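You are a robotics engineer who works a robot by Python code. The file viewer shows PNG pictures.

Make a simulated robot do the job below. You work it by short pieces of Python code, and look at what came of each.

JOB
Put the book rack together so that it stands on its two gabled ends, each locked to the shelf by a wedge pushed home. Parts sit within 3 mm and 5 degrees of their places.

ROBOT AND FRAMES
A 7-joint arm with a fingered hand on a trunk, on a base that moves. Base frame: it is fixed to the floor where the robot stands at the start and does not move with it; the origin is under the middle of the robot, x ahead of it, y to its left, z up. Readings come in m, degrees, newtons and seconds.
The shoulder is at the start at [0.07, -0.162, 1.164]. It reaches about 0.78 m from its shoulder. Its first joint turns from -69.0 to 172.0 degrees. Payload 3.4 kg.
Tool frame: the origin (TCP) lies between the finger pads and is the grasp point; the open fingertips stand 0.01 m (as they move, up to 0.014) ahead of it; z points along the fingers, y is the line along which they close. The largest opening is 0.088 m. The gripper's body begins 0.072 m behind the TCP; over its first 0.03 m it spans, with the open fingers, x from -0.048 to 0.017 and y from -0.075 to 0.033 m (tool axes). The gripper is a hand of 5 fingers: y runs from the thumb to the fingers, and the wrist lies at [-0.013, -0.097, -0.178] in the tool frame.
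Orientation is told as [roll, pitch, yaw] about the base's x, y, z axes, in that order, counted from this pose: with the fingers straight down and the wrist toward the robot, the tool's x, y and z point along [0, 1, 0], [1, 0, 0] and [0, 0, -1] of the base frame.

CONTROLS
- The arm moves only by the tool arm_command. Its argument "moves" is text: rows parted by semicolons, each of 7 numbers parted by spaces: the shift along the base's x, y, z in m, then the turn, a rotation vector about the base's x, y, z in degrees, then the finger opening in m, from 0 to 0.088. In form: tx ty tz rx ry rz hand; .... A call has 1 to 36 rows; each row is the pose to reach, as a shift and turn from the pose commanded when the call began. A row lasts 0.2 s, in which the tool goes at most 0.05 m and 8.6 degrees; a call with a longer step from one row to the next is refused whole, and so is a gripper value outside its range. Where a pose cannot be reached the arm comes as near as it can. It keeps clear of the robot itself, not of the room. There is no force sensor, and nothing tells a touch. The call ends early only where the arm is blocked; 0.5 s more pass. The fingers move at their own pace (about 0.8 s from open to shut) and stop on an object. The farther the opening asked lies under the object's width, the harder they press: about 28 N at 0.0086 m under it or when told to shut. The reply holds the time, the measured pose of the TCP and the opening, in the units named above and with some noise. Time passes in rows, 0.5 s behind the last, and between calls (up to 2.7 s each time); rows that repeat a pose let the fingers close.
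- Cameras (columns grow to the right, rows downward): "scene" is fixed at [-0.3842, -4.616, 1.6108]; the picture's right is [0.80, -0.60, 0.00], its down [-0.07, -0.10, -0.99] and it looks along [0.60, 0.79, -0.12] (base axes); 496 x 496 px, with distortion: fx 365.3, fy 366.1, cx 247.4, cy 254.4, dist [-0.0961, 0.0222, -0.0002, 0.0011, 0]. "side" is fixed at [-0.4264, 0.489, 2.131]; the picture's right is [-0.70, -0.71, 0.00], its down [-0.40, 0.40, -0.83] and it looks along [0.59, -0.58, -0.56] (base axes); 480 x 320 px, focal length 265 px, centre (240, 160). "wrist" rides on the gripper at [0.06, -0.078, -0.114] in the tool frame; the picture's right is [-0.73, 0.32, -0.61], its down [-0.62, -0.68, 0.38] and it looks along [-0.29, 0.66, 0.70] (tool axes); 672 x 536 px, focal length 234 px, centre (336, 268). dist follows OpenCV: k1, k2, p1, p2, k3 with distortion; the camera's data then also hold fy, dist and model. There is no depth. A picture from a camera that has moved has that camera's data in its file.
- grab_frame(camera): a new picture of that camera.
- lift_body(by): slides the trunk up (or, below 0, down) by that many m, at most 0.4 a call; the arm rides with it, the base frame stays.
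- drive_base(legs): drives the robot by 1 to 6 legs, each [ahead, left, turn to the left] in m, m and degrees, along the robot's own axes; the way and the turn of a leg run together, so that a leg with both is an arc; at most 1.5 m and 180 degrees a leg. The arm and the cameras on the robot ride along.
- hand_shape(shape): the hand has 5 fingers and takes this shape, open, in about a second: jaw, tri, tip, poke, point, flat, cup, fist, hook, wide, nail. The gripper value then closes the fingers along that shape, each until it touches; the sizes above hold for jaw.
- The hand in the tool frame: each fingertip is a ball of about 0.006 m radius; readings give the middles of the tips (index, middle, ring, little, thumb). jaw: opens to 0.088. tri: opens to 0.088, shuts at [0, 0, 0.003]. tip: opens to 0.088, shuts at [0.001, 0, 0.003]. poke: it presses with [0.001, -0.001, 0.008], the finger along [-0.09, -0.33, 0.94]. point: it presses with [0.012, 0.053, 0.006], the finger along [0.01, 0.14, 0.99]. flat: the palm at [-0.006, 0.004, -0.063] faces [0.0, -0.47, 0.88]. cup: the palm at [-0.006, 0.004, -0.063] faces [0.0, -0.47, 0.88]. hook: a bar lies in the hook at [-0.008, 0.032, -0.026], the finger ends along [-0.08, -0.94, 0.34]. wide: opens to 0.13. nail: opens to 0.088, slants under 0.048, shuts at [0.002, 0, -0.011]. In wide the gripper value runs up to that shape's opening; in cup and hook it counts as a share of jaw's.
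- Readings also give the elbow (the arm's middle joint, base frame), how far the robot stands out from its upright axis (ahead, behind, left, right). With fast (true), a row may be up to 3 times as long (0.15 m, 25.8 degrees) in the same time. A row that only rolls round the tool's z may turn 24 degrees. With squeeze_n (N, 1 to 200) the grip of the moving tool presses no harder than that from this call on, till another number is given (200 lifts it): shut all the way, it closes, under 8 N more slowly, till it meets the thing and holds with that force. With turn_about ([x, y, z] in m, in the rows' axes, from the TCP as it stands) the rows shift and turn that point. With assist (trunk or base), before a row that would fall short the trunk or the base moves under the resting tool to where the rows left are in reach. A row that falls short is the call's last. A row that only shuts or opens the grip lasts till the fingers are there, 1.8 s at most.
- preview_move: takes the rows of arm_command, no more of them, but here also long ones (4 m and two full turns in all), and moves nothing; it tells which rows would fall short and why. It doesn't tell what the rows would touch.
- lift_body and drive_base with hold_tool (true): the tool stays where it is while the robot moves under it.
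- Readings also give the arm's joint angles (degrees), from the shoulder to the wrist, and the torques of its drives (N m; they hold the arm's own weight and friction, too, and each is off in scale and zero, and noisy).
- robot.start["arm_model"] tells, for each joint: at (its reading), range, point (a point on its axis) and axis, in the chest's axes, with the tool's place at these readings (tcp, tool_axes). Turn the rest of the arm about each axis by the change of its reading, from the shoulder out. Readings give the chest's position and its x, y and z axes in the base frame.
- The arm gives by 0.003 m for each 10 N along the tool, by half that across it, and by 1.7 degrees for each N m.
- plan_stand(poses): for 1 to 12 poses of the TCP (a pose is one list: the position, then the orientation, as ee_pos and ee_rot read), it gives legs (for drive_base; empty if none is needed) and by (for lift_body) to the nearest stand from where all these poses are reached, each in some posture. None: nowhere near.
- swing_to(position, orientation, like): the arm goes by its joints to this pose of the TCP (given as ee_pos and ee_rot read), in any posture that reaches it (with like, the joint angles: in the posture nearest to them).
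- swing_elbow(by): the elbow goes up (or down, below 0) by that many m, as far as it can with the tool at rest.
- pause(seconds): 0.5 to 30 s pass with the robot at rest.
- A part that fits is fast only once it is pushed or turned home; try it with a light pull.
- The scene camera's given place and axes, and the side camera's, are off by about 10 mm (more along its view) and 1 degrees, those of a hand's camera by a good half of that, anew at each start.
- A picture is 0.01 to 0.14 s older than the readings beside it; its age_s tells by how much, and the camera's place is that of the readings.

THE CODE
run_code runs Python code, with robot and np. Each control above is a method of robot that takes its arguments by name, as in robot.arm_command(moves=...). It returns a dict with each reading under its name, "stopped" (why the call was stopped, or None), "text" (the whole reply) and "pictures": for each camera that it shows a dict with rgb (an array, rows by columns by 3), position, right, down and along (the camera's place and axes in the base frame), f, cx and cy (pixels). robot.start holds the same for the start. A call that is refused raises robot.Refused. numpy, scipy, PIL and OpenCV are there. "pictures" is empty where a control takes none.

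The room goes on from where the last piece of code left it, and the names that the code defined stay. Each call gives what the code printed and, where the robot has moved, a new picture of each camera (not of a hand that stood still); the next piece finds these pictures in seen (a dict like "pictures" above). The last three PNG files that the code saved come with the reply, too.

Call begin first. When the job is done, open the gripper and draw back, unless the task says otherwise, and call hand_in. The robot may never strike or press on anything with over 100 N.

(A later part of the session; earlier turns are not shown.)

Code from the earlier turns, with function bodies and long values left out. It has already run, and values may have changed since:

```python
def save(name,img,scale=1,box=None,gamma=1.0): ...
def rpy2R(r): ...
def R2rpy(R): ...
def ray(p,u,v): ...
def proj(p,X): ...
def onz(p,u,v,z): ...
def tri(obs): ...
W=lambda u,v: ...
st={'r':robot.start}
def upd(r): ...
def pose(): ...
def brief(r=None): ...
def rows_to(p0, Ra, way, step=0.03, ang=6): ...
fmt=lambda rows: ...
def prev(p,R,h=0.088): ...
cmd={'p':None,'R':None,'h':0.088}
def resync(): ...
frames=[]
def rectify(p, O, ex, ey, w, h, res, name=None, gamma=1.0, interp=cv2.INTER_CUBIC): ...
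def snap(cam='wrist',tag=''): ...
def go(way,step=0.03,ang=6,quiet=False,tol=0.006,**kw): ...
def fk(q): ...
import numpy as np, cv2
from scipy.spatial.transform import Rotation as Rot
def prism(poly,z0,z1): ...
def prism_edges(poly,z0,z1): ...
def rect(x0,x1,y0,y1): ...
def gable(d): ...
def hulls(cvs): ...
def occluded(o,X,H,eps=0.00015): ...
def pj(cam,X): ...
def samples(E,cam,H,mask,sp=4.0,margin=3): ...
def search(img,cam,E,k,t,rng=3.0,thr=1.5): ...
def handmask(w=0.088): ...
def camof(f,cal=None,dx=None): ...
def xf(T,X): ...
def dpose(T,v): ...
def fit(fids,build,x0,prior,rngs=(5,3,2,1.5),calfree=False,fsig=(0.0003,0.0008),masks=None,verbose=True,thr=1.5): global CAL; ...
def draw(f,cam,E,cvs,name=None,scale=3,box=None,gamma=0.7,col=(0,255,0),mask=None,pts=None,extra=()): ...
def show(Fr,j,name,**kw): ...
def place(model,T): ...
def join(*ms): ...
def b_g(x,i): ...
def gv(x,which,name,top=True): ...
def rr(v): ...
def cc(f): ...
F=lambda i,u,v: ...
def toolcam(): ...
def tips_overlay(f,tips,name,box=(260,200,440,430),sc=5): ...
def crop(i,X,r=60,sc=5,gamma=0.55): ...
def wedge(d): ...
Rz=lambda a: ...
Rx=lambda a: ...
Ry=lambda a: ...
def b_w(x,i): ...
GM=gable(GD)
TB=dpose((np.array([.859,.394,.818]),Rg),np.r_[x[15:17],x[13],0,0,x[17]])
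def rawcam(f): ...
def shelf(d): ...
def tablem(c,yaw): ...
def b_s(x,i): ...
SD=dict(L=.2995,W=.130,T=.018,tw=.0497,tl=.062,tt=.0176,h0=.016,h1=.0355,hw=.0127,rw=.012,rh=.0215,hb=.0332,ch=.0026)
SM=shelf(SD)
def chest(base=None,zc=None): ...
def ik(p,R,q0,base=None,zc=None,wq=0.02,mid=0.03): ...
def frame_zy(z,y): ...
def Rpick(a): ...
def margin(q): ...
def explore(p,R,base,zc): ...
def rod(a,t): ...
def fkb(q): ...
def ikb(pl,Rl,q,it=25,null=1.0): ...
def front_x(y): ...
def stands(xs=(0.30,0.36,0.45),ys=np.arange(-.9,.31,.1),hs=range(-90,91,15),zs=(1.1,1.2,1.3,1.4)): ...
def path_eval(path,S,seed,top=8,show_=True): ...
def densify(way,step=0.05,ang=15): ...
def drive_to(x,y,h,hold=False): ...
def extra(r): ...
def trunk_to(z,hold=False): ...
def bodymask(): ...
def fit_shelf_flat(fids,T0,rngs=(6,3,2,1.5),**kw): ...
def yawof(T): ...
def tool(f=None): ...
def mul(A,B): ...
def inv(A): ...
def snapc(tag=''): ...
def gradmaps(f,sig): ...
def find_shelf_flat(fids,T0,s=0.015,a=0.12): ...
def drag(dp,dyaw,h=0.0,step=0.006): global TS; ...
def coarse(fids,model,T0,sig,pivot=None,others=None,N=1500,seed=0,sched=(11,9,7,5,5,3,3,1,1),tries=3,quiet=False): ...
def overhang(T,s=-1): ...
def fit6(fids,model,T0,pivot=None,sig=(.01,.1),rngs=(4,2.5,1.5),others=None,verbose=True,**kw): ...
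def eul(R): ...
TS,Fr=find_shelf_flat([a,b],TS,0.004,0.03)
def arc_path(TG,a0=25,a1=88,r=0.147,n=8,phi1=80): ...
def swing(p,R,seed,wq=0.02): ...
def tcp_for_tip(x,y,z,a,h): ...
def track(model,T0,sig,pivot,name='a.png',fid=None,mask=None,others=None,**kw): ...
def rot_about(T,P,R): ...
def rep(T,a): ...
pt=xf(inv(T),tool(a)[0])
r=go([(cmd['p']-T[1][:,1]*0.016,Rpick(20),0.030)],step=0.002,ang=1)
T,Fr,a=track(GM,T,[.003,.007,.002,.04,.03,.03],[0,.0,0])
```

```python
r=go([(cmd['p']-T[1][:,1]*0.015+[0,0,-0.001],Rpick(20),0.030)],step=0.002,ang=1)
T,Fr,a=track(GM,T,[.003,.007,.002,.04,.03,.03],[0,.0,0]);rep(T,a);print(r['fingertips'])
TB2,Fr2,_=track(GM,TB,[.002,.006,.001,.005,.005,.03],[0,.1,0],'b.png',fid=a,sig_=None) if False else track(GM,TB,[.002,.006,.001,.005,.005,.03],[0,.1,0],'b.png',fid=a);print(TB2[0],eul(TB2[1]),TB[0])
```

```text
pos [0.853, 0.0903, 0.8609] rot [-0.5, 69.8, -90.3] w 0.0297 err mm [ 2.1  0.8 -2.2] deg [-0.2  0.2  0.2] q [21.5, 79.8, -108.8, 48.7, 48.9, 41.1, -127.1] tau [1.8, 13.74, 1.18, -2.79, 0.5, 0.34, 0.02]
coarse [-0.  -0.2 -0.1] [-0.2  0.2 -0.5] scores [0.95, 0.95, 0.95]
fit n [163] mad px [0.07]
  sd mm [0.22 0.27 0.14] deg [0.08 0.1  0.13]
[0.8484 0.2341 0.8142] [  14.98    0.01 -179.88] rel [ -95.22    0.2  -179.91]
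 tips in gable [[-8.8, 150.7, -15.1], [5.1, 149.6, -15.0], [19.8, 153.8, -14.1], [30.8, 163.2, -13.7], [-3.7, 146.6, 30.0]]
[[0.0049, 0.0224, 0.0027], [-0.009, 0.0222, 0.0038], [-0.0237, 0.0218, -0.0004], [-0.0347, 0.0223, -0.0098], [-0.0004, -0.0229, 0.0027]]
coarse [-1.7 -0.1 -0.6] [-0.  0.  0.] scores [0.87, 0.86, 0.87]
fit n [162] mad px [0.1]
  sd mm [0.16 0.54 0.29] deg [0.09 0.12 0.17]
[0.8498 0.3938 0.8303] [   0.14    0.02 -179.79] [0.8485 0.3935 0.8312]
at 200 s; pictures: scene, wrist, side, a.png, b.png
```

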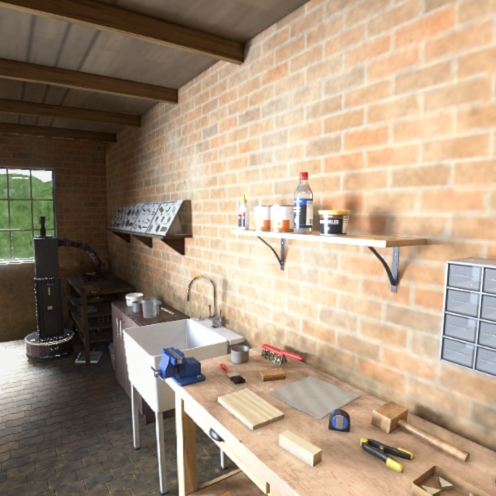

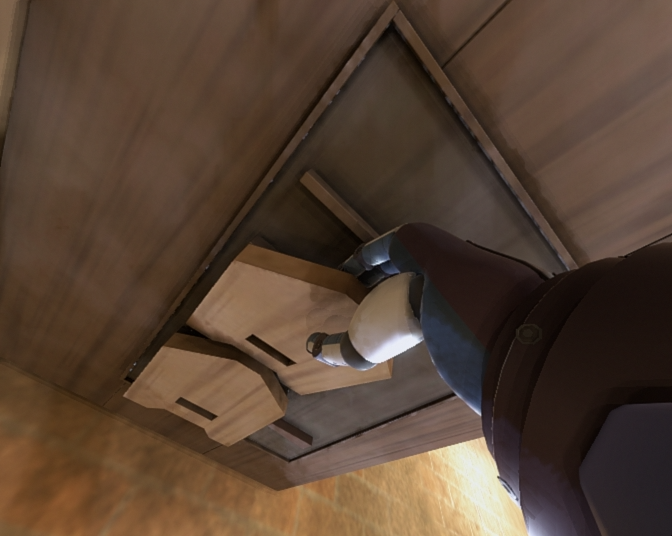

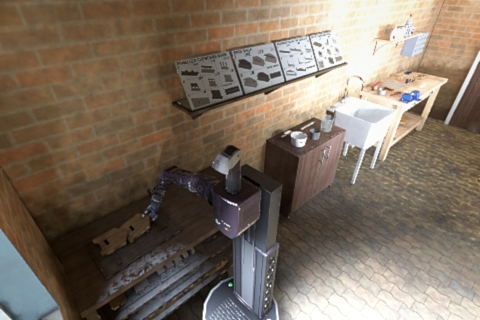

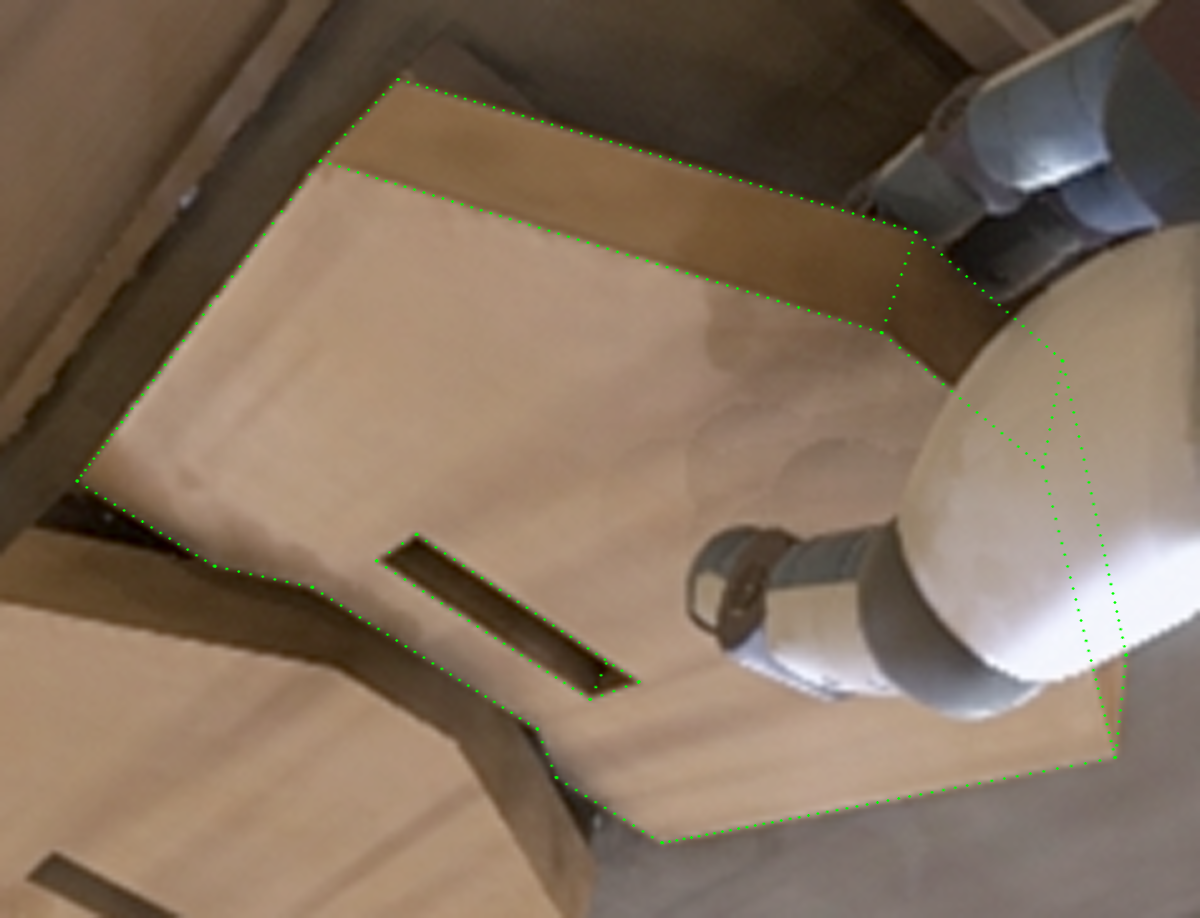

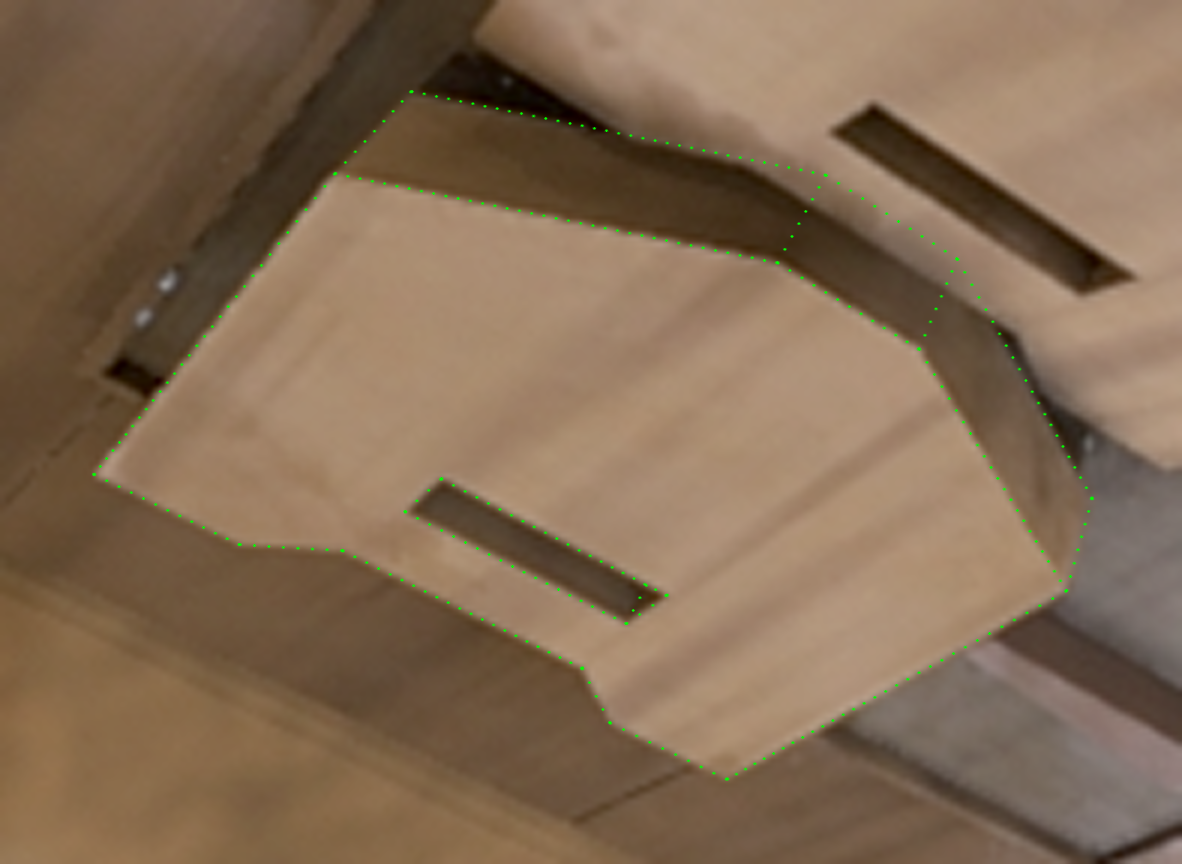

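```python
r=go([(cmd['p']-T[1][:,1]*0.017+[-0.001,0,0.002],Rpick(20),0.030)],step=0.002,ang=1)
T,Fr,a=track(GM,T,[.002,.003,.002,.03,.02,.02],[0,.0,0],None);rep(T,a)
r=go([(cmd['p']-T[1][:,2]*0.003,Rpick(19),0.030,1),(cmd['p']-T[1][:,2]*0.003,Rpick(19),0.0,4)],step=0.003)
T,Fr,a=track(GM,T,[.003,.004,.003,.04,.05,.03],[0,.0,0]);rep(T,a);print(r['fingertips'])
```

```text
pos [0.8506, 0.1057, 0.8589] rot [-0.5, 69.8, -90.3] w 0.0291 err mm [ 0.7 -0.2 -1.8] deg [-0.2  0.2  0.2] q [24.0, 79.0, -108.5, 47.9, 45.6, 39.4, -124.4] tau [2.39, 13.4, 1.44, -2.9, 0.47, 0.47, -0.02]
coarse [ 0.7 -1.2  0.4] [0.9 0.1 0.1] scores [0.98, 0.98, 0.98]
fit n [164] mad px [0.07]
  sd mm [0.2  0.23 0.14] deg [0.08 0.1  0.12]
[0.8477 0.2352 0.8146] [  15.86    0.06 -179.87] rel [ -94.3     0.24 -179.9 ]
 tips in gable [[-7.7, 134.1, -13.7], [5.9, 134.6, -14.4], [20.8, 138.6, -14.4], [31.8, 148.0, -14.1], [-3.5, 132.2, 28.4]]
pos [0.8511, 0.105, 0.8547] rot [0.6, 71.2, -89.3] w 0.0162 err mm [ 1.2 -0.1 -3.1] deg [ 0.2 -0.2  0.1] q [21.7, 77.5, -107.5, 46.0, 48.8, 40.9, -126.7] tau [1.6, 14.1, 0.81, -2.89, 0.44, 0.33, 0.09]
coarse [-0.9  1.3  3.6] [-3.3 -3.  -0.2] scores [0.93, 0.94, 0.93]
fit n [170] mad px [0.07]
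  sd mm [0.18 0.19 0.13] deg [0.08 0.1  0.11]
[0.8487 0.2352 0.8187] [ 12.32  -3.04 179.14] rel [ -96.47   -3.36 -179.67]
 tips in gable [[-8.5, 133.7, -11.2], [5.6, 133.6, -12.7], [19.4, 137.2, -13.4], [33.0, 146.9, -13.4], [-4.2, 133.9, 11.9]]
[[0.0052, 0.0193, 0.0031], [-0.0089, 0.02, 0.0034], [-0.0228, 0.0203, -0.0001], [-0.0364, 0.0206, -0.0098], [0.0023, -0.0038, 0.0003]]
at 206 s; pictures: scene, wrist, side, a.png
```

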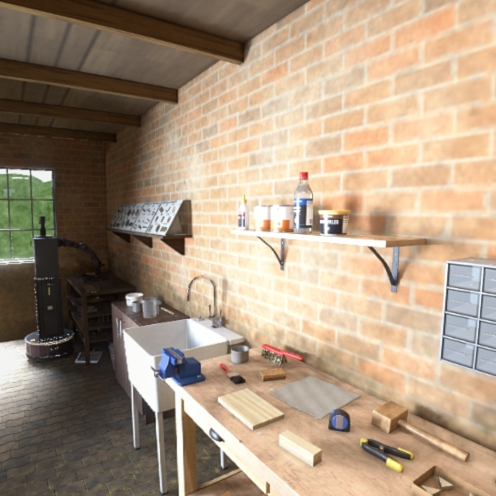

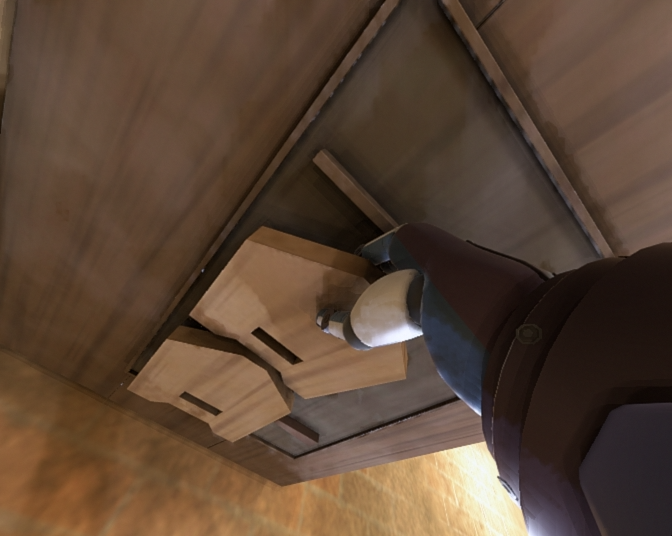

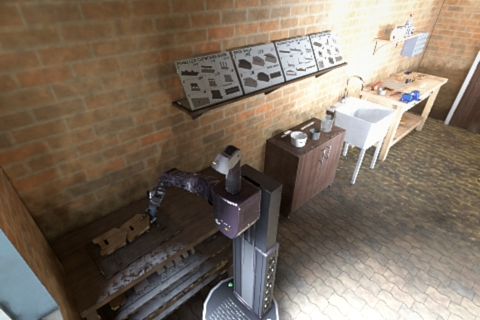

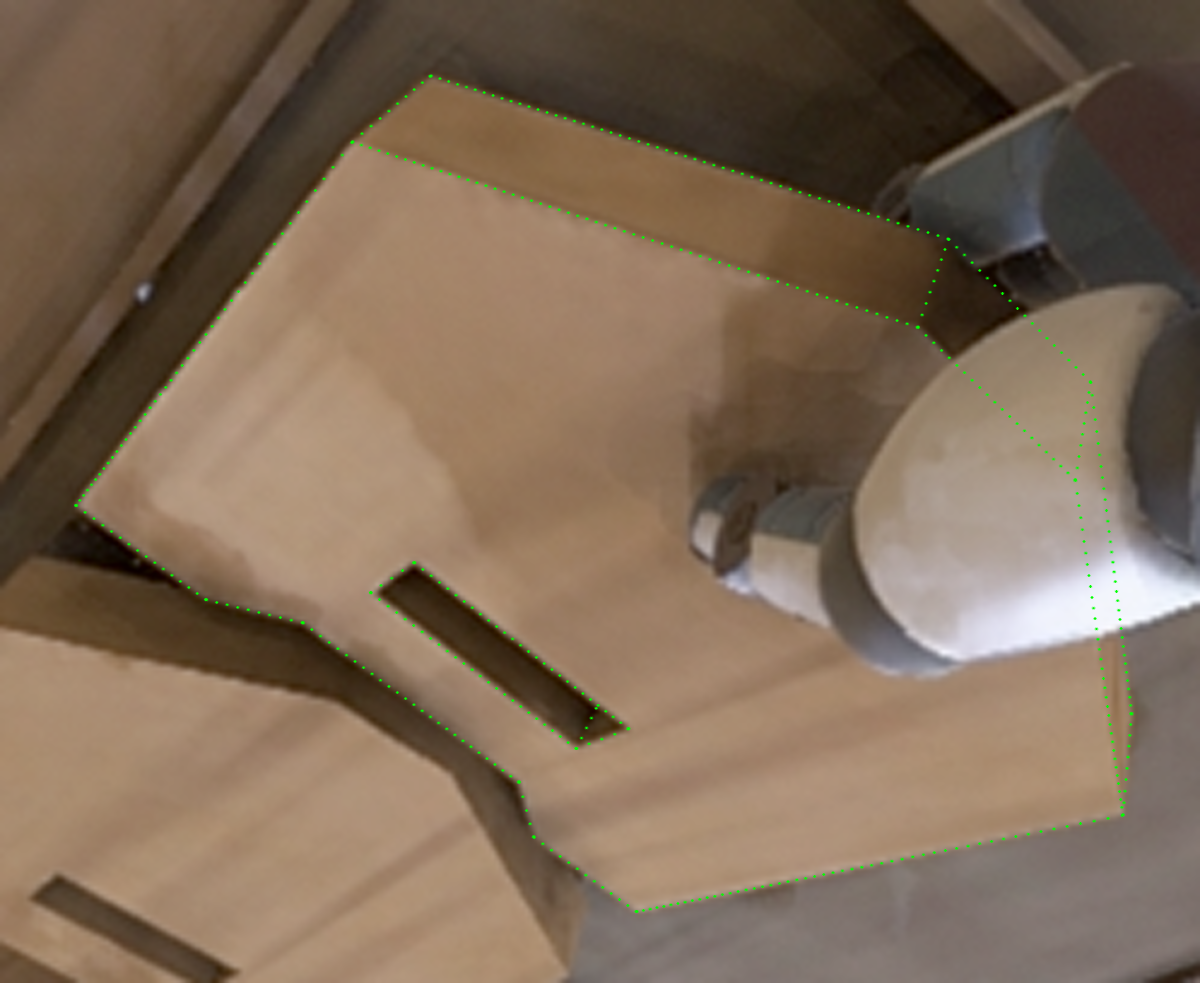

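```python
REL=mul(inv(tool(a)),T)   # gable in tool
def hand_for_foot(x,y,z,phi,relang=6):
    R=Rpick(phi+relang);f=xf(REL,np.array([0,0,-.009]));return (np.array([x,y,z])-R@f,R,0.0)
r=go([hand_for_foot(.848,.21,.809,19),hand_for_foot(.846,.175,.808,33)],step=0.006,ang=2)
T,Fr,a=track(GM,mul(pose(),REL),[.003,.003,.003,.05,.05,.04],[0,.134,0],None);rep(T,a);REL=mul(inv(tool(a)),T)
r=go([hand_for_foot(.843,.15,.809,50)],step=0.006,ang=2)
T,Fr,a=track(GM,mul(pose(),REL),[.003,.003,.003,.05,.05,.04],[0,.134,0]);rep(T,a);REL=mul(inv(tool(a)),T);print(r['fingertips'])
```

```text
pos [0.8506, 0.0707, 0.8927] rot [0.0, 50.9, -89.8] w 0.0158 err mm [ 2.2  0.1 -2. ] deg [-0.1 -0.   0.2] q [38.2, 92.7, -106.9, 64.8, -15.3, 28.4, -77.4] tau [0.62, 12.18, 1.65, -2.23, 0.08, 0.0, 0.14]
coarse [0.6 0.2 0.9] [-1.2  1.8 -0.4] scores [0.93, 0.93, 0.92]
fit n [173] mad px [0.07]
  sd mm [0.13 0.22 0.19] deg [0.08 0.11 0.11]
[0.848  0.1821 0.8161] [ 31.43  -1.71 178.82] rel [ -97.58   -2.2  -179.74]
 tips in gable [[-8.7, 134.1, -11.6], [5.4, 133.9, -12.8], [19.3, 137.5, -13.2], [32.9, 147.6, -13.2], [-3.2, 133.3, 11.6]]
pos [0.8469, 0.0734, 0.9185] rot [-0.4, 34.1, -90.1] w 0.0158 err mm [ 1.1  0.3 -2.3] deg [0.1 0.3 0.1] q [38.3, 94.1, -90.4, 67.0, -62.0, 47.6, -38.1] tau [2.56, 11.42, 2.58, -2.17, -0.04, 0.15, 0.09]
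coarse [0.1 0.2 0.3] [ 0.8  0.7 -1.9] scores [0.93, 0.92, 0.93]
fit n [171] mad px [0.08]
  sd mm [0.13 0.24 0.2 ] deg [0.08 0.11 0.12]
[0.8476 0.1559 0.8113] [ 49.24  -0.16 177.49] rel [ -96.68   -1.83 -178.18]
 tips in gable [[-8.8, 133.7, -12.3], [5.5, 134.2, -13.0], [18.6, 138.3, -12.7], [30.4, 148.5, -13.3], [-3.9, 132.2, 12.3]]
[[0.0054, 0.0197, 0.0034], [-0.0089, 0.02, 0.0034], [-0.0221, 0.0197, -0.0003], [-0.0342, 0.021, -0.0101], [0.0014, -0.0051, 0.0022]]
at 211 s; pictures: scene, wrist, side, a.png
```

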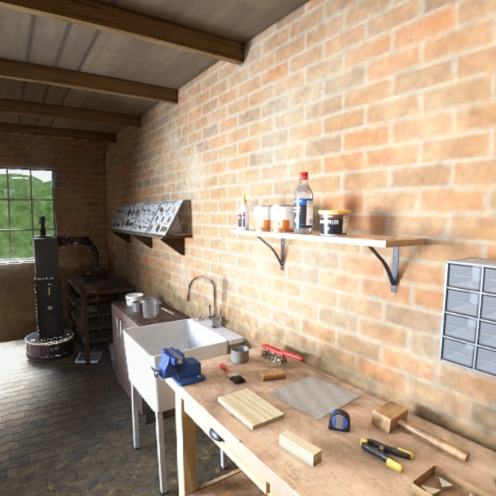

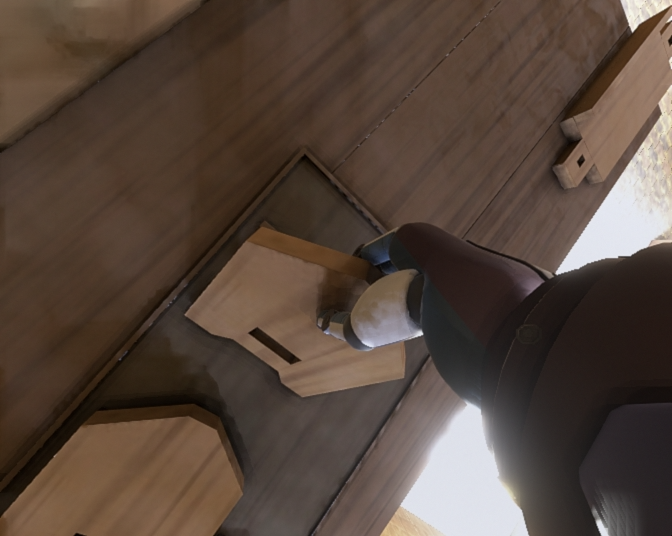

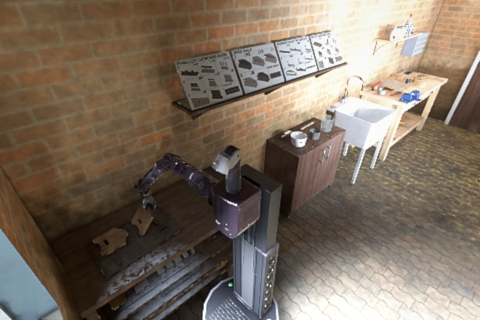

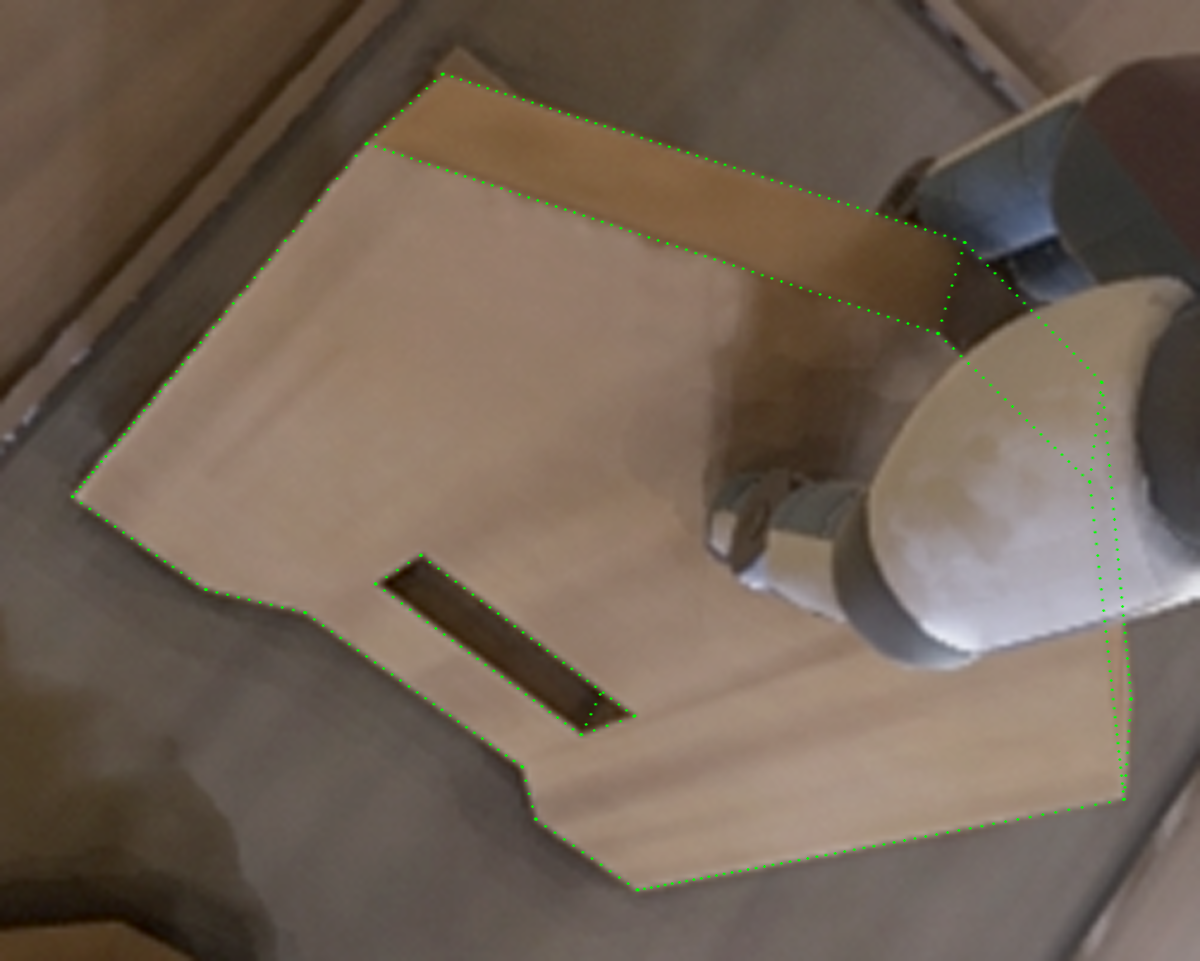

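```python
r=go([hand_for_foot(.838,.14,.845,58)],step=0.008,ang=2)
T,Fr,a=track(GM,mul(pose(),REL),[.003,.003,.003,.08,.05,.04],[0,.134,0],None);rep(T,a);REL=mul(inv(tool(a)),T)
r=go([hand_for_foot(.79,.05,.855,75),hand_for_foot(.70,-.09,.855,90)],step=0.015,ang=2.5)
T,Fr,a=track(GM,mul(pose(),REL),[.003,.003,.003,.05,.05,.04],[0,.134,0]);rep(T,a);REL=mul(inv(tool(a)),T);print(r['fingertips'],r['elbow'])
```

```text
pos [0.838, 0.0822, 0.9656] rot [-0.1, 26.0, -90.0] w 0.0154 err mm [ 1.   1.2 -2. ] deg [0.  0.1 0. ] q [41.0, 96.8, -80.1, 72.0, -76.5, 65.0, -27.2] tau [2.6, 11.2, 4.19, -1.5, -0.14, 0.03, 0.07]
coarse [-0.9 -0.4 -0.1] [ 5.7 -2.5  0.5] scores [0.92, 0.91, 0.92]
fit n [165] mad px [0.09]
  sd mm [0.15 0.24 0.17] deg [0.08 0.1  0.13]
[0.8381 0.1378 0.841 ] [ 63.06  -1.35 175.29] rel [ -90.96   -4.81 -179.  ]
 tips in gable [[-10.2, 133.6, -12.2], [5.0, 133.4, -12.8], [18.8, 138.0, -13.2], [31.2, 147.3, -14.3], [-3.8, 133.9, 11.6]]
pos [0.7019, -0.0637, 0.9884] rot [0.0, -5.8, -90.1] w 0.0147 err mm [ 0.9 -1.3 -0.8] deg [ 0.2 -0.  -0.1] q [-4.2, 112.0, -58.5, 112.3, -80.0, 67.6, 3.7] tau [1.8, 12.11, 1.45, -0.85, -0.01, 0.75, 0.03]
coarse [1.  0.3 1. ] [-0.4  1.6  0.7] scores [0.9, 0.92, 0.91]
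fit n [163] mad px [0.09]
  sd mm [0.15 0.24 0.17] deg [0.08 0.1  0.13]
[ 0.6996 -0.08    0.8532] [ 94.58   0.81 176.5 ] rel [ -91.22   -3.52 -179.44]
 tips in gable [[-10.6, 133.7, -13.0], [5.1, 133.7, -12.4], [18.5, 137.9, -13.4], [31.0, 147.1, -14.2], [-2.4, 134.0, 12.3]]
[[0.0066, 0.0195, 0.0027], [-0.009, 0.0179, 0.0029], [-0.0225, 0.0182, -0.0012], [-0.0351, 0.0184, -0.0103], [0.0, -0.0063, 0.002]] [0.6732, -0.0633, 1.3926]
at 217 s; pictures: scene, wrist, side, a.png
```

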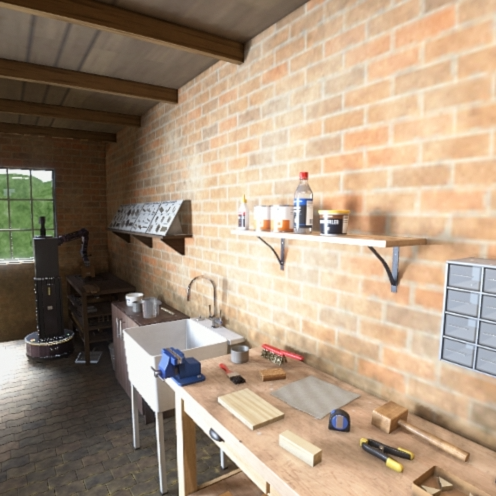

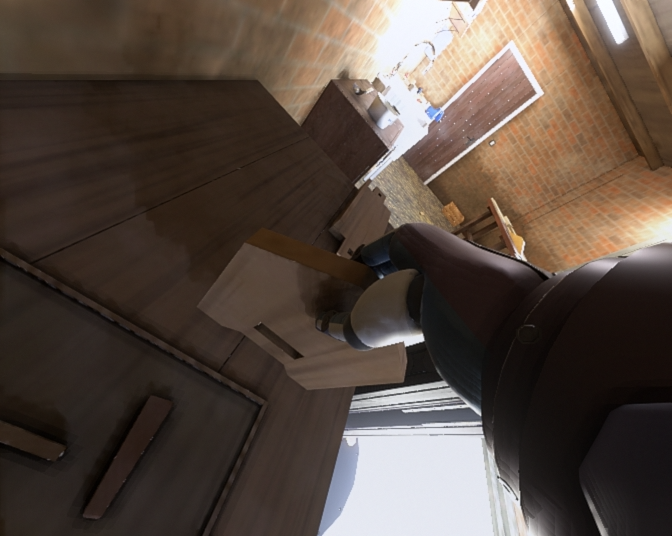

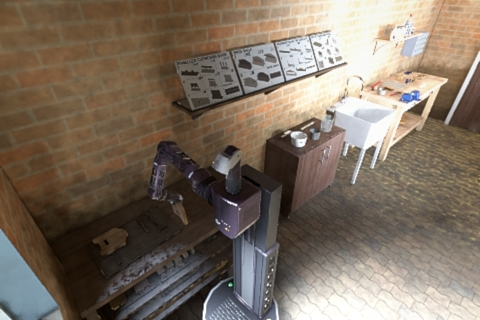

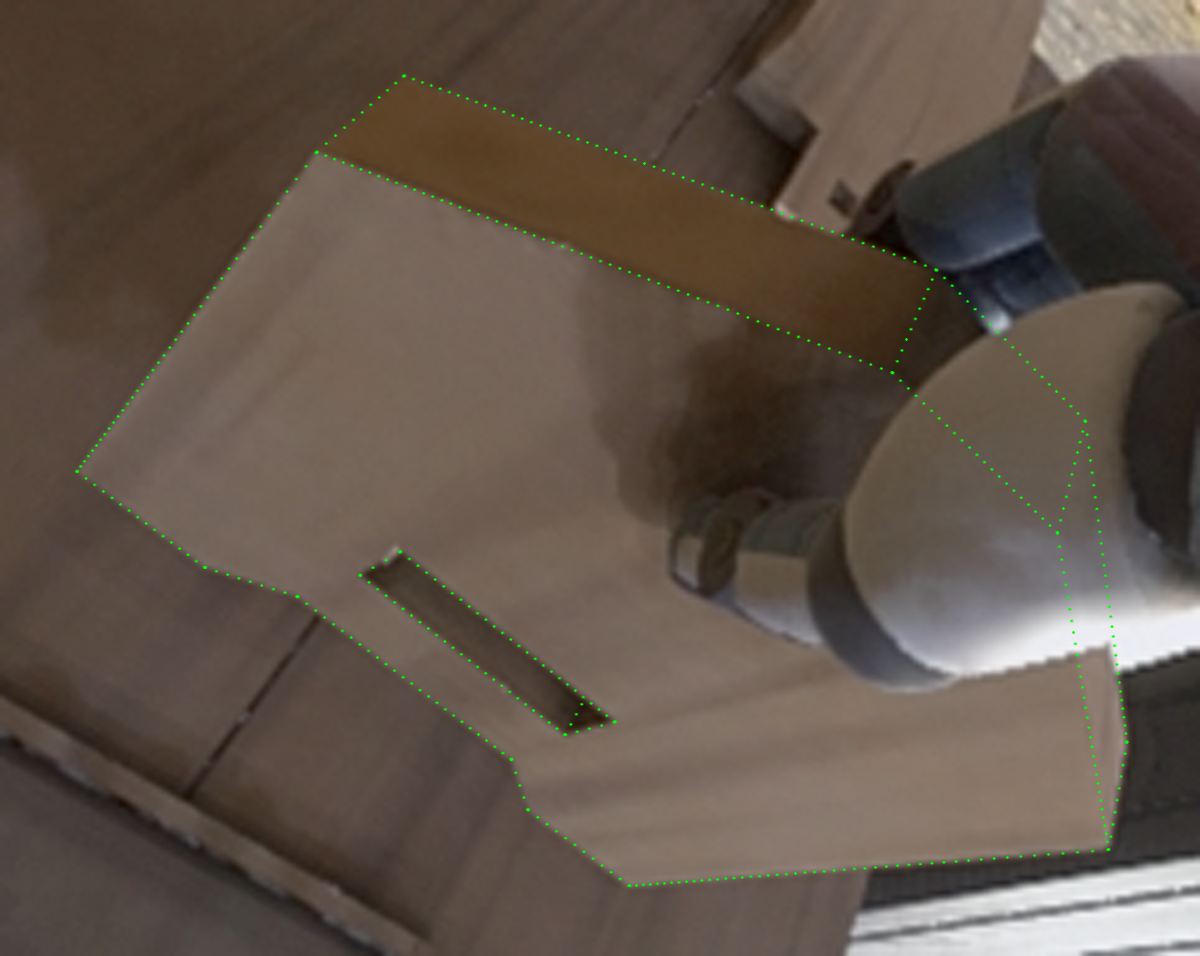

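```python
# gable pose on a tenon: s=-1 right end; d = gap between gable's inner face and the shoulder; gable +z (thumb side) faces inward
def gable_on(TSh,d,s=-1):
    Rl=np.array([[s*1.,0,0],[0,0,1],[0,-s*1.,0]]).T
    return mul(TSh,(np.array([0,s*(SD['L']/2+d+.009),.009-.054]),Rl))
print(np.linalg.det(gable_on(TS,0)[1]),eul(gable_on(TS,0)[1]))
def hand_for(TG): return mul(TG,inv(REL))
H1=hand_for(gable_on(TS,0.075));H0=hand_for(gable_on(TS,0))
pk=densify([(H1[0]+[0,0,.1],H1[1]),H1,H0,(H0[0]+[0,0,.07],H0[1])])
S=stands(xs=(0.30,0.34,0.38),ys=np.arange(-.9,-.3,.04),hs=(75,90,105),zs=(1.25,1.3,1.35,1.4))
path_eval(pk,S,st['r']['joint angles'],8);
```

```text
1.0000000000000004 [ 90.    0.  175.8]
[  0.1   -0.74 105.     1.4 ] margin 45 elbow z 1.31 [ -15.   95. -102.   97.  -54.   13.  -24.] [ -8.  93. -93.  91. -63.  29. -13.]
[ 0.11 -0.62 90.    1.4 ] margin 44 elbow z 1.31 [ -16.   96. -100.  100. -106.   13.   16.] [ -8.  94. -91.  98. -94.  29.   5.]
[  0.1   -0.78 105.     1.4 ] margin 42 elbow z 1.32 [-11.  97. -98.  97. -61.  21. -17.] [ -4.  94. -89.  88. -65.  37. -12.]
[ 0.1  -0.66 90.    1.4 ] margin 42 elbow z 1.32 [-13.  98. -95. 102. -99.  21.   9.] [ -4.  95. -87.  98. -92.  37.   4.]
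[  0.1  -0.7 105.    1.4] margin 42 elbow z 1.30 [ -19.   91. -105.   96.  -27.    6.  -51.] [-10.  92. -99.  92. -60.  21. -17.]
[ 0.11 -0.5  75.    1.4 ] margin 41 elbow z 1.31 [ -13.   96. -101.   96. -123.   16.   19.] [  -7.   95.  -91.   98. -111.   32.    8.]
[ 0.11 -0.54 75.    1.4 ] margin 41 elbow z 1.32 [ -11.   99.  -94.  100. -116.   24.   12.] [  -3.   95.  -87.  100. -109.   40.    6.]
[  0.1   -0.78 105.     1.35] margin 39 elbow z 1.32 [  -9.  106. -101.  105.  -58.   21.  -21.] [ -7. 103. -88.  97. -63.  36. -14.]
at 217 s; pictures: none, as the robot has not moved
```

```python
trunk_to(1.39)
drive_to(0.115,-0.62,90)
T,Fr,a=track(GM,mul(pose(),REL),[.002,.002,.002,.03,.03,.03],[0,.134,0],None);rep(T,a);REL=mul(inv(tool(a)),T)
H1=hand_for(gable_on(TS,0.087))
r=go([(np.r_[H1[0][:2],1.04],H1[1],0),(H1[0]+[0,0,0.06],H1[1],0),(H1[0],H1[1],0)],step=0.02,ang=2)
def both(TG0,TS0,name='a.png',sg=(.002,.002,.002,.03,.03,.03),ss=(.002,.002,.001,.002,.002,.01),fid=None,s=-1,sh6=False):
    a=snapc() if fid is None else fid
    oth=place(SM,TS0)[1]
    TG=coarse([a],GM,TG0,sg,pivot=[0,.09,0],others=oth,quiet=True,tries=2);TG,_=fit6([a],GM,TG,pivot=[0,.054,0],others=oth,verbose=False)
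    oth=place(GM,TG)[1];pv=np.array([0,s*.17,.009])
    TSn=coarse([a],SM,TS0,ss,pivot=pv,others=oth,quiet=True,tries=2);TSn,F2=fit6([a],SM,TSn,pivot=pv,others=oth,verbose=False,sig=[.01,.01,.01]+([.05,.05,.05] if sh6 else [.003,.003,.05]))
    TG,F1=fit6([a],GM,TG,pivot=[0,.054,0],others=place(SM,TSn)[1],verbose=False,rngs=(2,1.5))
    m=join(place(GM,TG),place(SM,TSn))
    if name: draw(frames[a],camof(frames[a]),m[0],m[1],name,box=(90,200,430,520),scale=3.5)
    Z=gable_on(TSn,0,s);mo=xf(mul(inv(Z),TG),np.array([0,.054,0]))-[0,.054,0]
    ang=np.degrees(Rot.from_matrix(Z[1].T@TG[1]).as_rotvec())
    print('fit px %.2f/%.2f n %d/%d | mortise off: across %.2f up %.2f gap %.2f mm | tilt(top inward+) %.2f yaw %.2f roll %.2f | shelf'%(np.median(abs(F1['R'][0])),np.median(abs(F2['R'][0])),len(F1['R'][0]),len(F2['R'][0]),mo[0]*1000,mo[1]*1000,-mo[2]*1000,*ang),np.round(TSn[0],4),eul(TSn[1]),'sd',np.round(F1['sd'][:3]*1000,2),np.round(F2['sd'][:3]*1000,2))
    return TG,TSn,a
TG,TSn,a=both(mul(pose(),REL),TS);print(r['elbow'])
```

```text
t 219.0 pos [0.701, -0.0613, 1.0771] rot [-0.1, -5.8, -90.0] w 0.0147 stopped None 
  q [-4.3, 112.2, -58.4, 112.5, -79.8, 67.6, 3.6] tau [2.45, 12.9, 1.61, -0.32, 0.18, 0.88, 0.05] elbow [0.6724, -0.0641, 1.483] base [0.2147, -0.1554, 89.9]
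t 222.1 pos [0.6044, -0.5242, 1.0774] rot [-0.1, -5.9, -90.0] w 0.0147 stopped None 
  q [-4.3, 112.3, -58.4, 112.5, -79.8, 67.6, 3.5] tau [2.56, 12.88, 1.33, -0.33, 0.04, 0.78, 0.08] elbow [0.5755, -0.5272, 1.4832] base [0.1193, -0.6191, 90.0]
coarse [-0.2  0.1 -0.3] [ 0.2 -0.4 -0. ] scores [0.93, 0.93, 0.94]
fit n [167] mad px [0.1]
  sd mm [0.16 0.23 0.17] deg [0.08 0.1  0.13]
[ 0.6024 -0.5422  0.9415] [ 94.7    0.82 175.99] rel [ -91.19   -4.01 -179.42]
 tips in gable [[-10.5, 133.9, -12.9], [5.2, 133.9, -12.4], [18.6, 138.1, -13.6], [31.0, 148.3, -13.0], [-2.1, 134.2, 12.4]]
pos [0.5918, -0.7855, 0.8917] rot [-0.8, -1.1, -90.2] w 0.0147 err mm [ 0.2 -3.7  0.2] deg [ 0.   0.2 -0. ] q [3.2, 78.2, -122.1, 85.9, -113.2, 10.6, 29.9] tau [-3.8, 12.75, -3.24, 0.61, 0.07, 0.67, 0.1]
fit px 0.15/0.18 n 158/246 | mortise off: across 0.16 up 0.02 gap 89.86 mm | tilt(top inward+) 0.76 yaw -0.59 roll 0.17 | shelf [ 0.6073 -0.5439  0.8   ] [ 0.04 -0.03 -4.2 ] sd [0.12 0.26 0.13] [0.08 0.05 0.31]
[0.5749, -0.558, 1.3022]
at 228 s; pictures: scene, wrist, side, a.png
```

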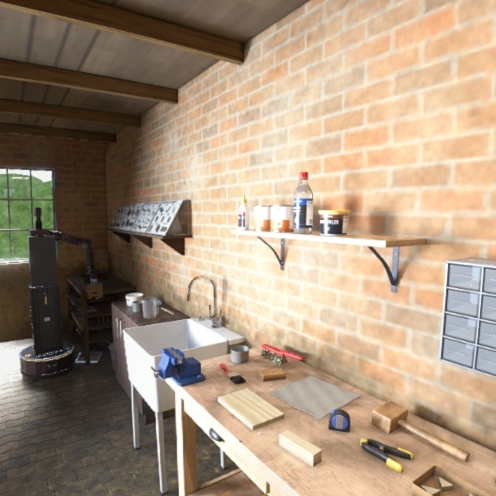

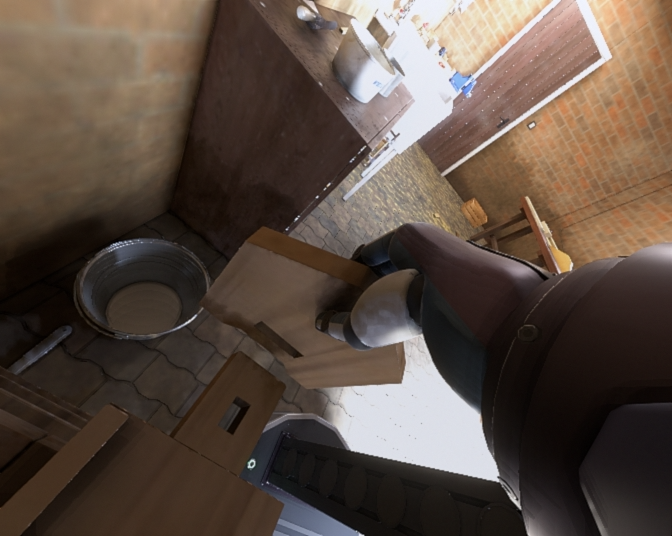

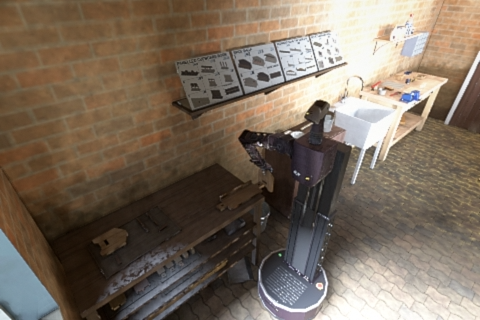

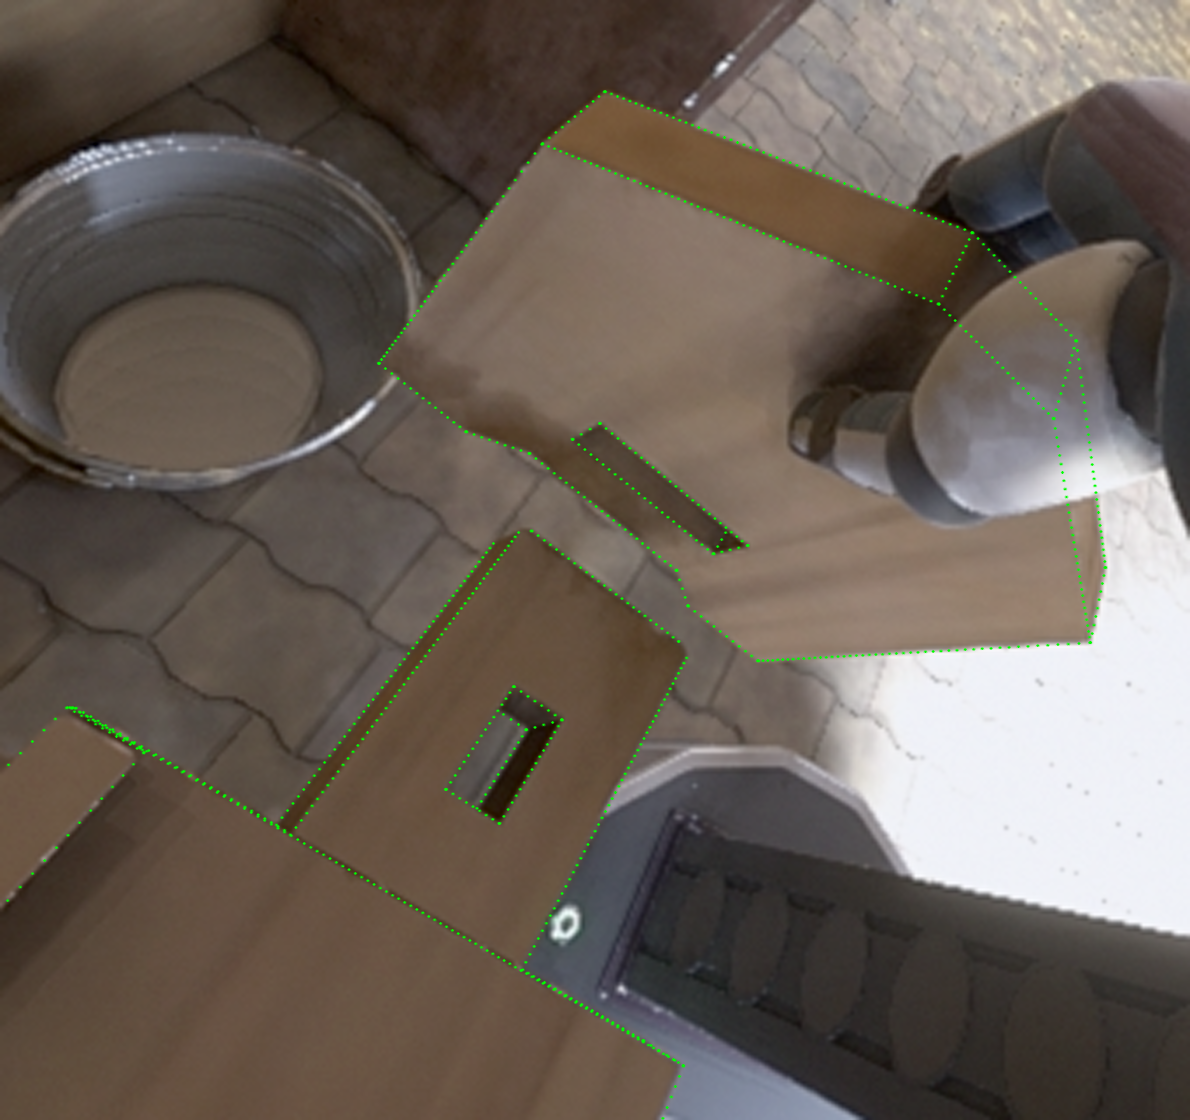

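```python
def servo(d,TG,TSn,gain=1.0,step=0.004,off=(0,0,0),rg=1.0,s=-1,h=0.0,tilt=0):
    D=gable_on(TSn,d,s);pm=np.array([0,.054,0]);D=rot_about(D,xf(D,pm),Rot.from_rotvec(D[1][:,0]*np.radians(tilt)).as_matrix())
    dR=Rot.from_rotvec(rg*Rot.from_matrix(D[1]@TG[1].T).as_rotvec()).as_matrix()
    P0=xf(TG,pm);dp=xf(D,pm)+D[1]@np.array(off)-P0
    ax=D[1][:,2];dp=ax*(dp@ax)+gain*(dp-ax*(dp@ax))
    Hn=rot_about((cmd['p'],cmd['R']),P0,dR)
    r=go([(Hn[0]+dp,Hn[1],h)],step=step,ang=1,quiet=True)
    print('   q',r['joint angles'],'err',np.round((np.array(r['ee_pos'])-cmd['p'])*1000,1),'w',r['width'])
    G=rot_about(TG,P0,dR);return (G[0]+dp,G[1])
G=servo(0.066,TG,TSn);TG,TSn,a=both(G,TSn,None)
G=servo(0.064,TG,TSn);TG,TSn,a=both(G,TSn)
```

```text
q [6.1, 80.1, -120.7, 88.4, -113.8, 14.1, 29.5] err [-0.3 -1.3  1. ] w 0.0147
fit px 0.12/0.20 n 136/200 | mortise off: across 0.10 up 0.17 gap 65.77 mm | tilt(top inward+) -0.27 yaw -0.09 roll -0.32 | shelf [ 0.6078 -0.5432  0.8002] [-0.07 -0.1  -4.29] sd [0.12 0.23 0.13] [0.1  0.1  0.36]
   q [7.1, 80.2, -121.5, 88.1, -110.0, 14.3, 25.6] err [-1.2 -2.9  1. ] w 0.0147
fit px 0.13/0.16 n 136/197 | mortise off: across -0.04 up 0.48 gap 64.81 mm | tilt(top inward+) 0.03 yaw -0.16 roll 0.06 | shelf [ 0.607  -0.5438  0.7995] [-0.14 -0.11 -4.29] sd [0.13 0.27 0.14] [0.1  0.1  0.33]
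at 230 s; pictures: scene, wrist, side, a.png
```

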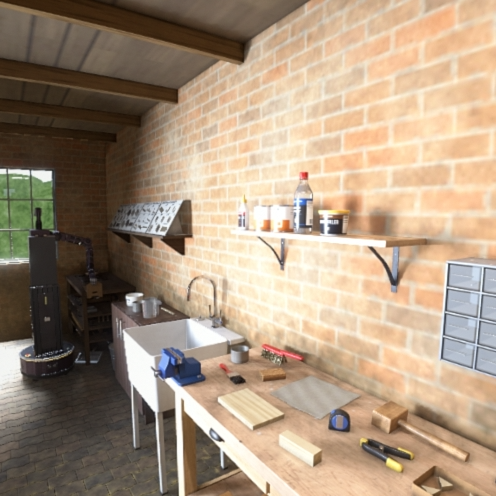

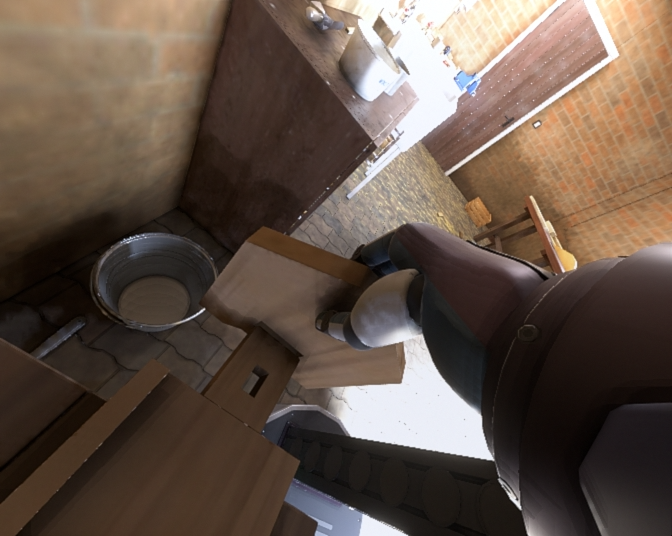

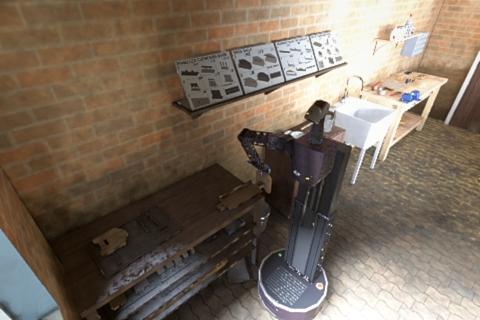

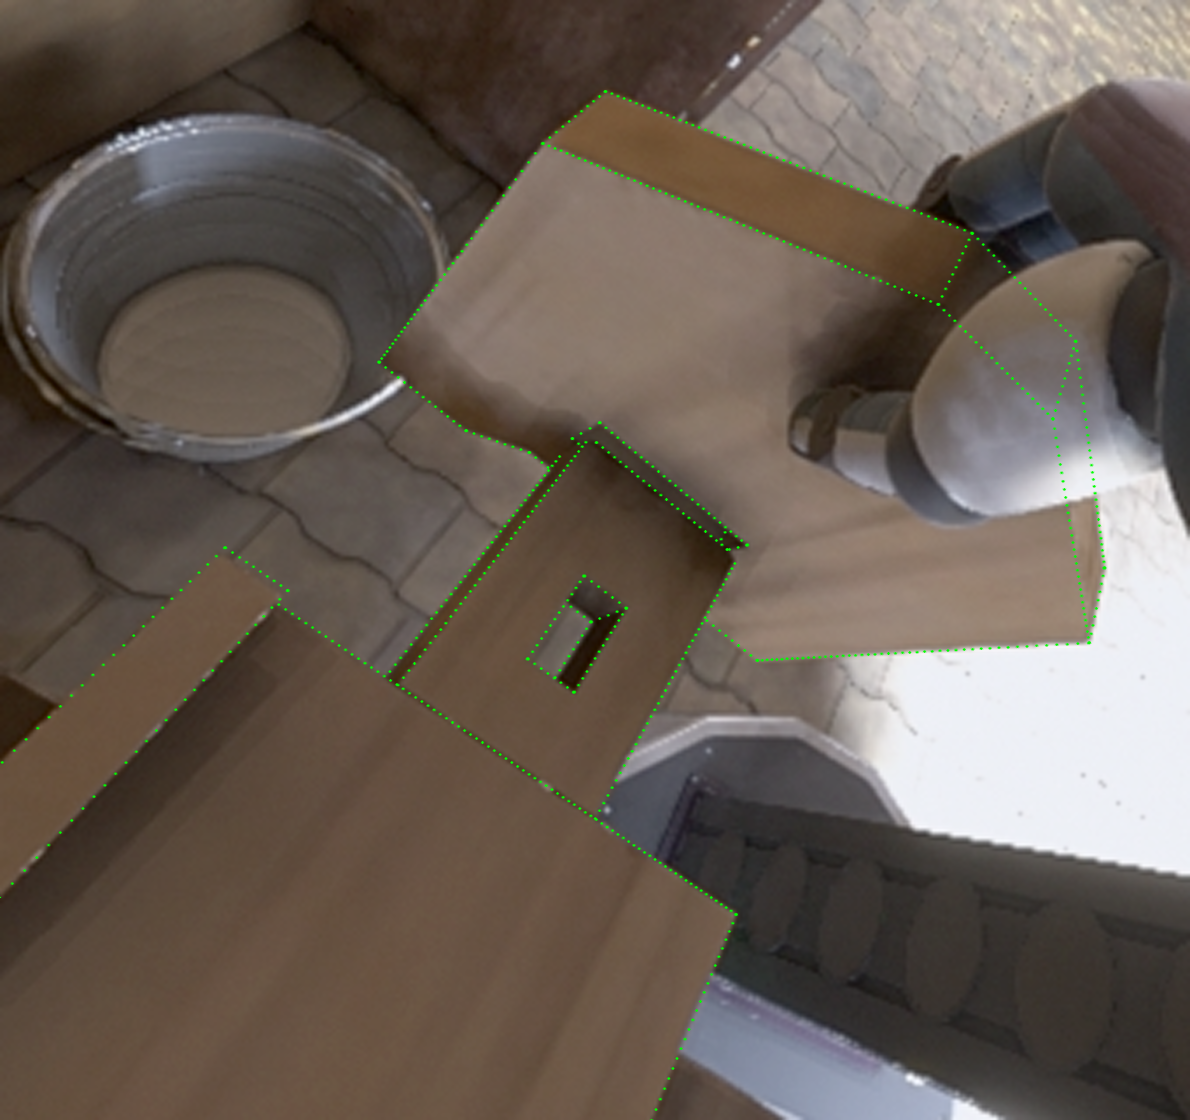

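```python
def free_rep(TG,a):
    rl=mul(inv(tool(a)),TG);dd=mul(inv(REL),rl)
    print('   shift in hand at mortise (gable axes) mm',np.round((xf(dd,np.array([0,.054,0]))-[0,.054,0])*1000,2),'deg',np.round(np.degrees(Rot.from_matrix(dd[1]).as_rotvec()),2))
REL=mul(inv(tool(a)),TG)
G=servo(0.055,TG,TSn,gain=0.7,step=0.002,rg=0);TG,TSn,a=both(G,TSn,sg=(.002,.002,.004,.05,.03,.03));free_rep(TG,a)
```

```text
q [8.9, 80.8, -121.1, 88.7, -107.3, 16.4, 22.6] err [-1.7 -2.4 -0.4] w 0.0147
fit px 0.17/0.19 n 123/187 | mortise off: across 0.31 up -0.48 gap 56.89 mm | tilt(top inward+) 1.75 yaw -0.97 roll 0.19 | shelf [ 0.6065 -0.5436  0.7986] [-0.17 -0.07 -4.21] sd [0.13 0.24 0.15] [0.12 0.12 0.37]
   shift in hand at mortise (gable axes) mm [ 0.16 -0.1  -2.42] deg [ 1.77 -0.77  0.19]
at 231 s; pictures: scene, wrist, side, a.png
```

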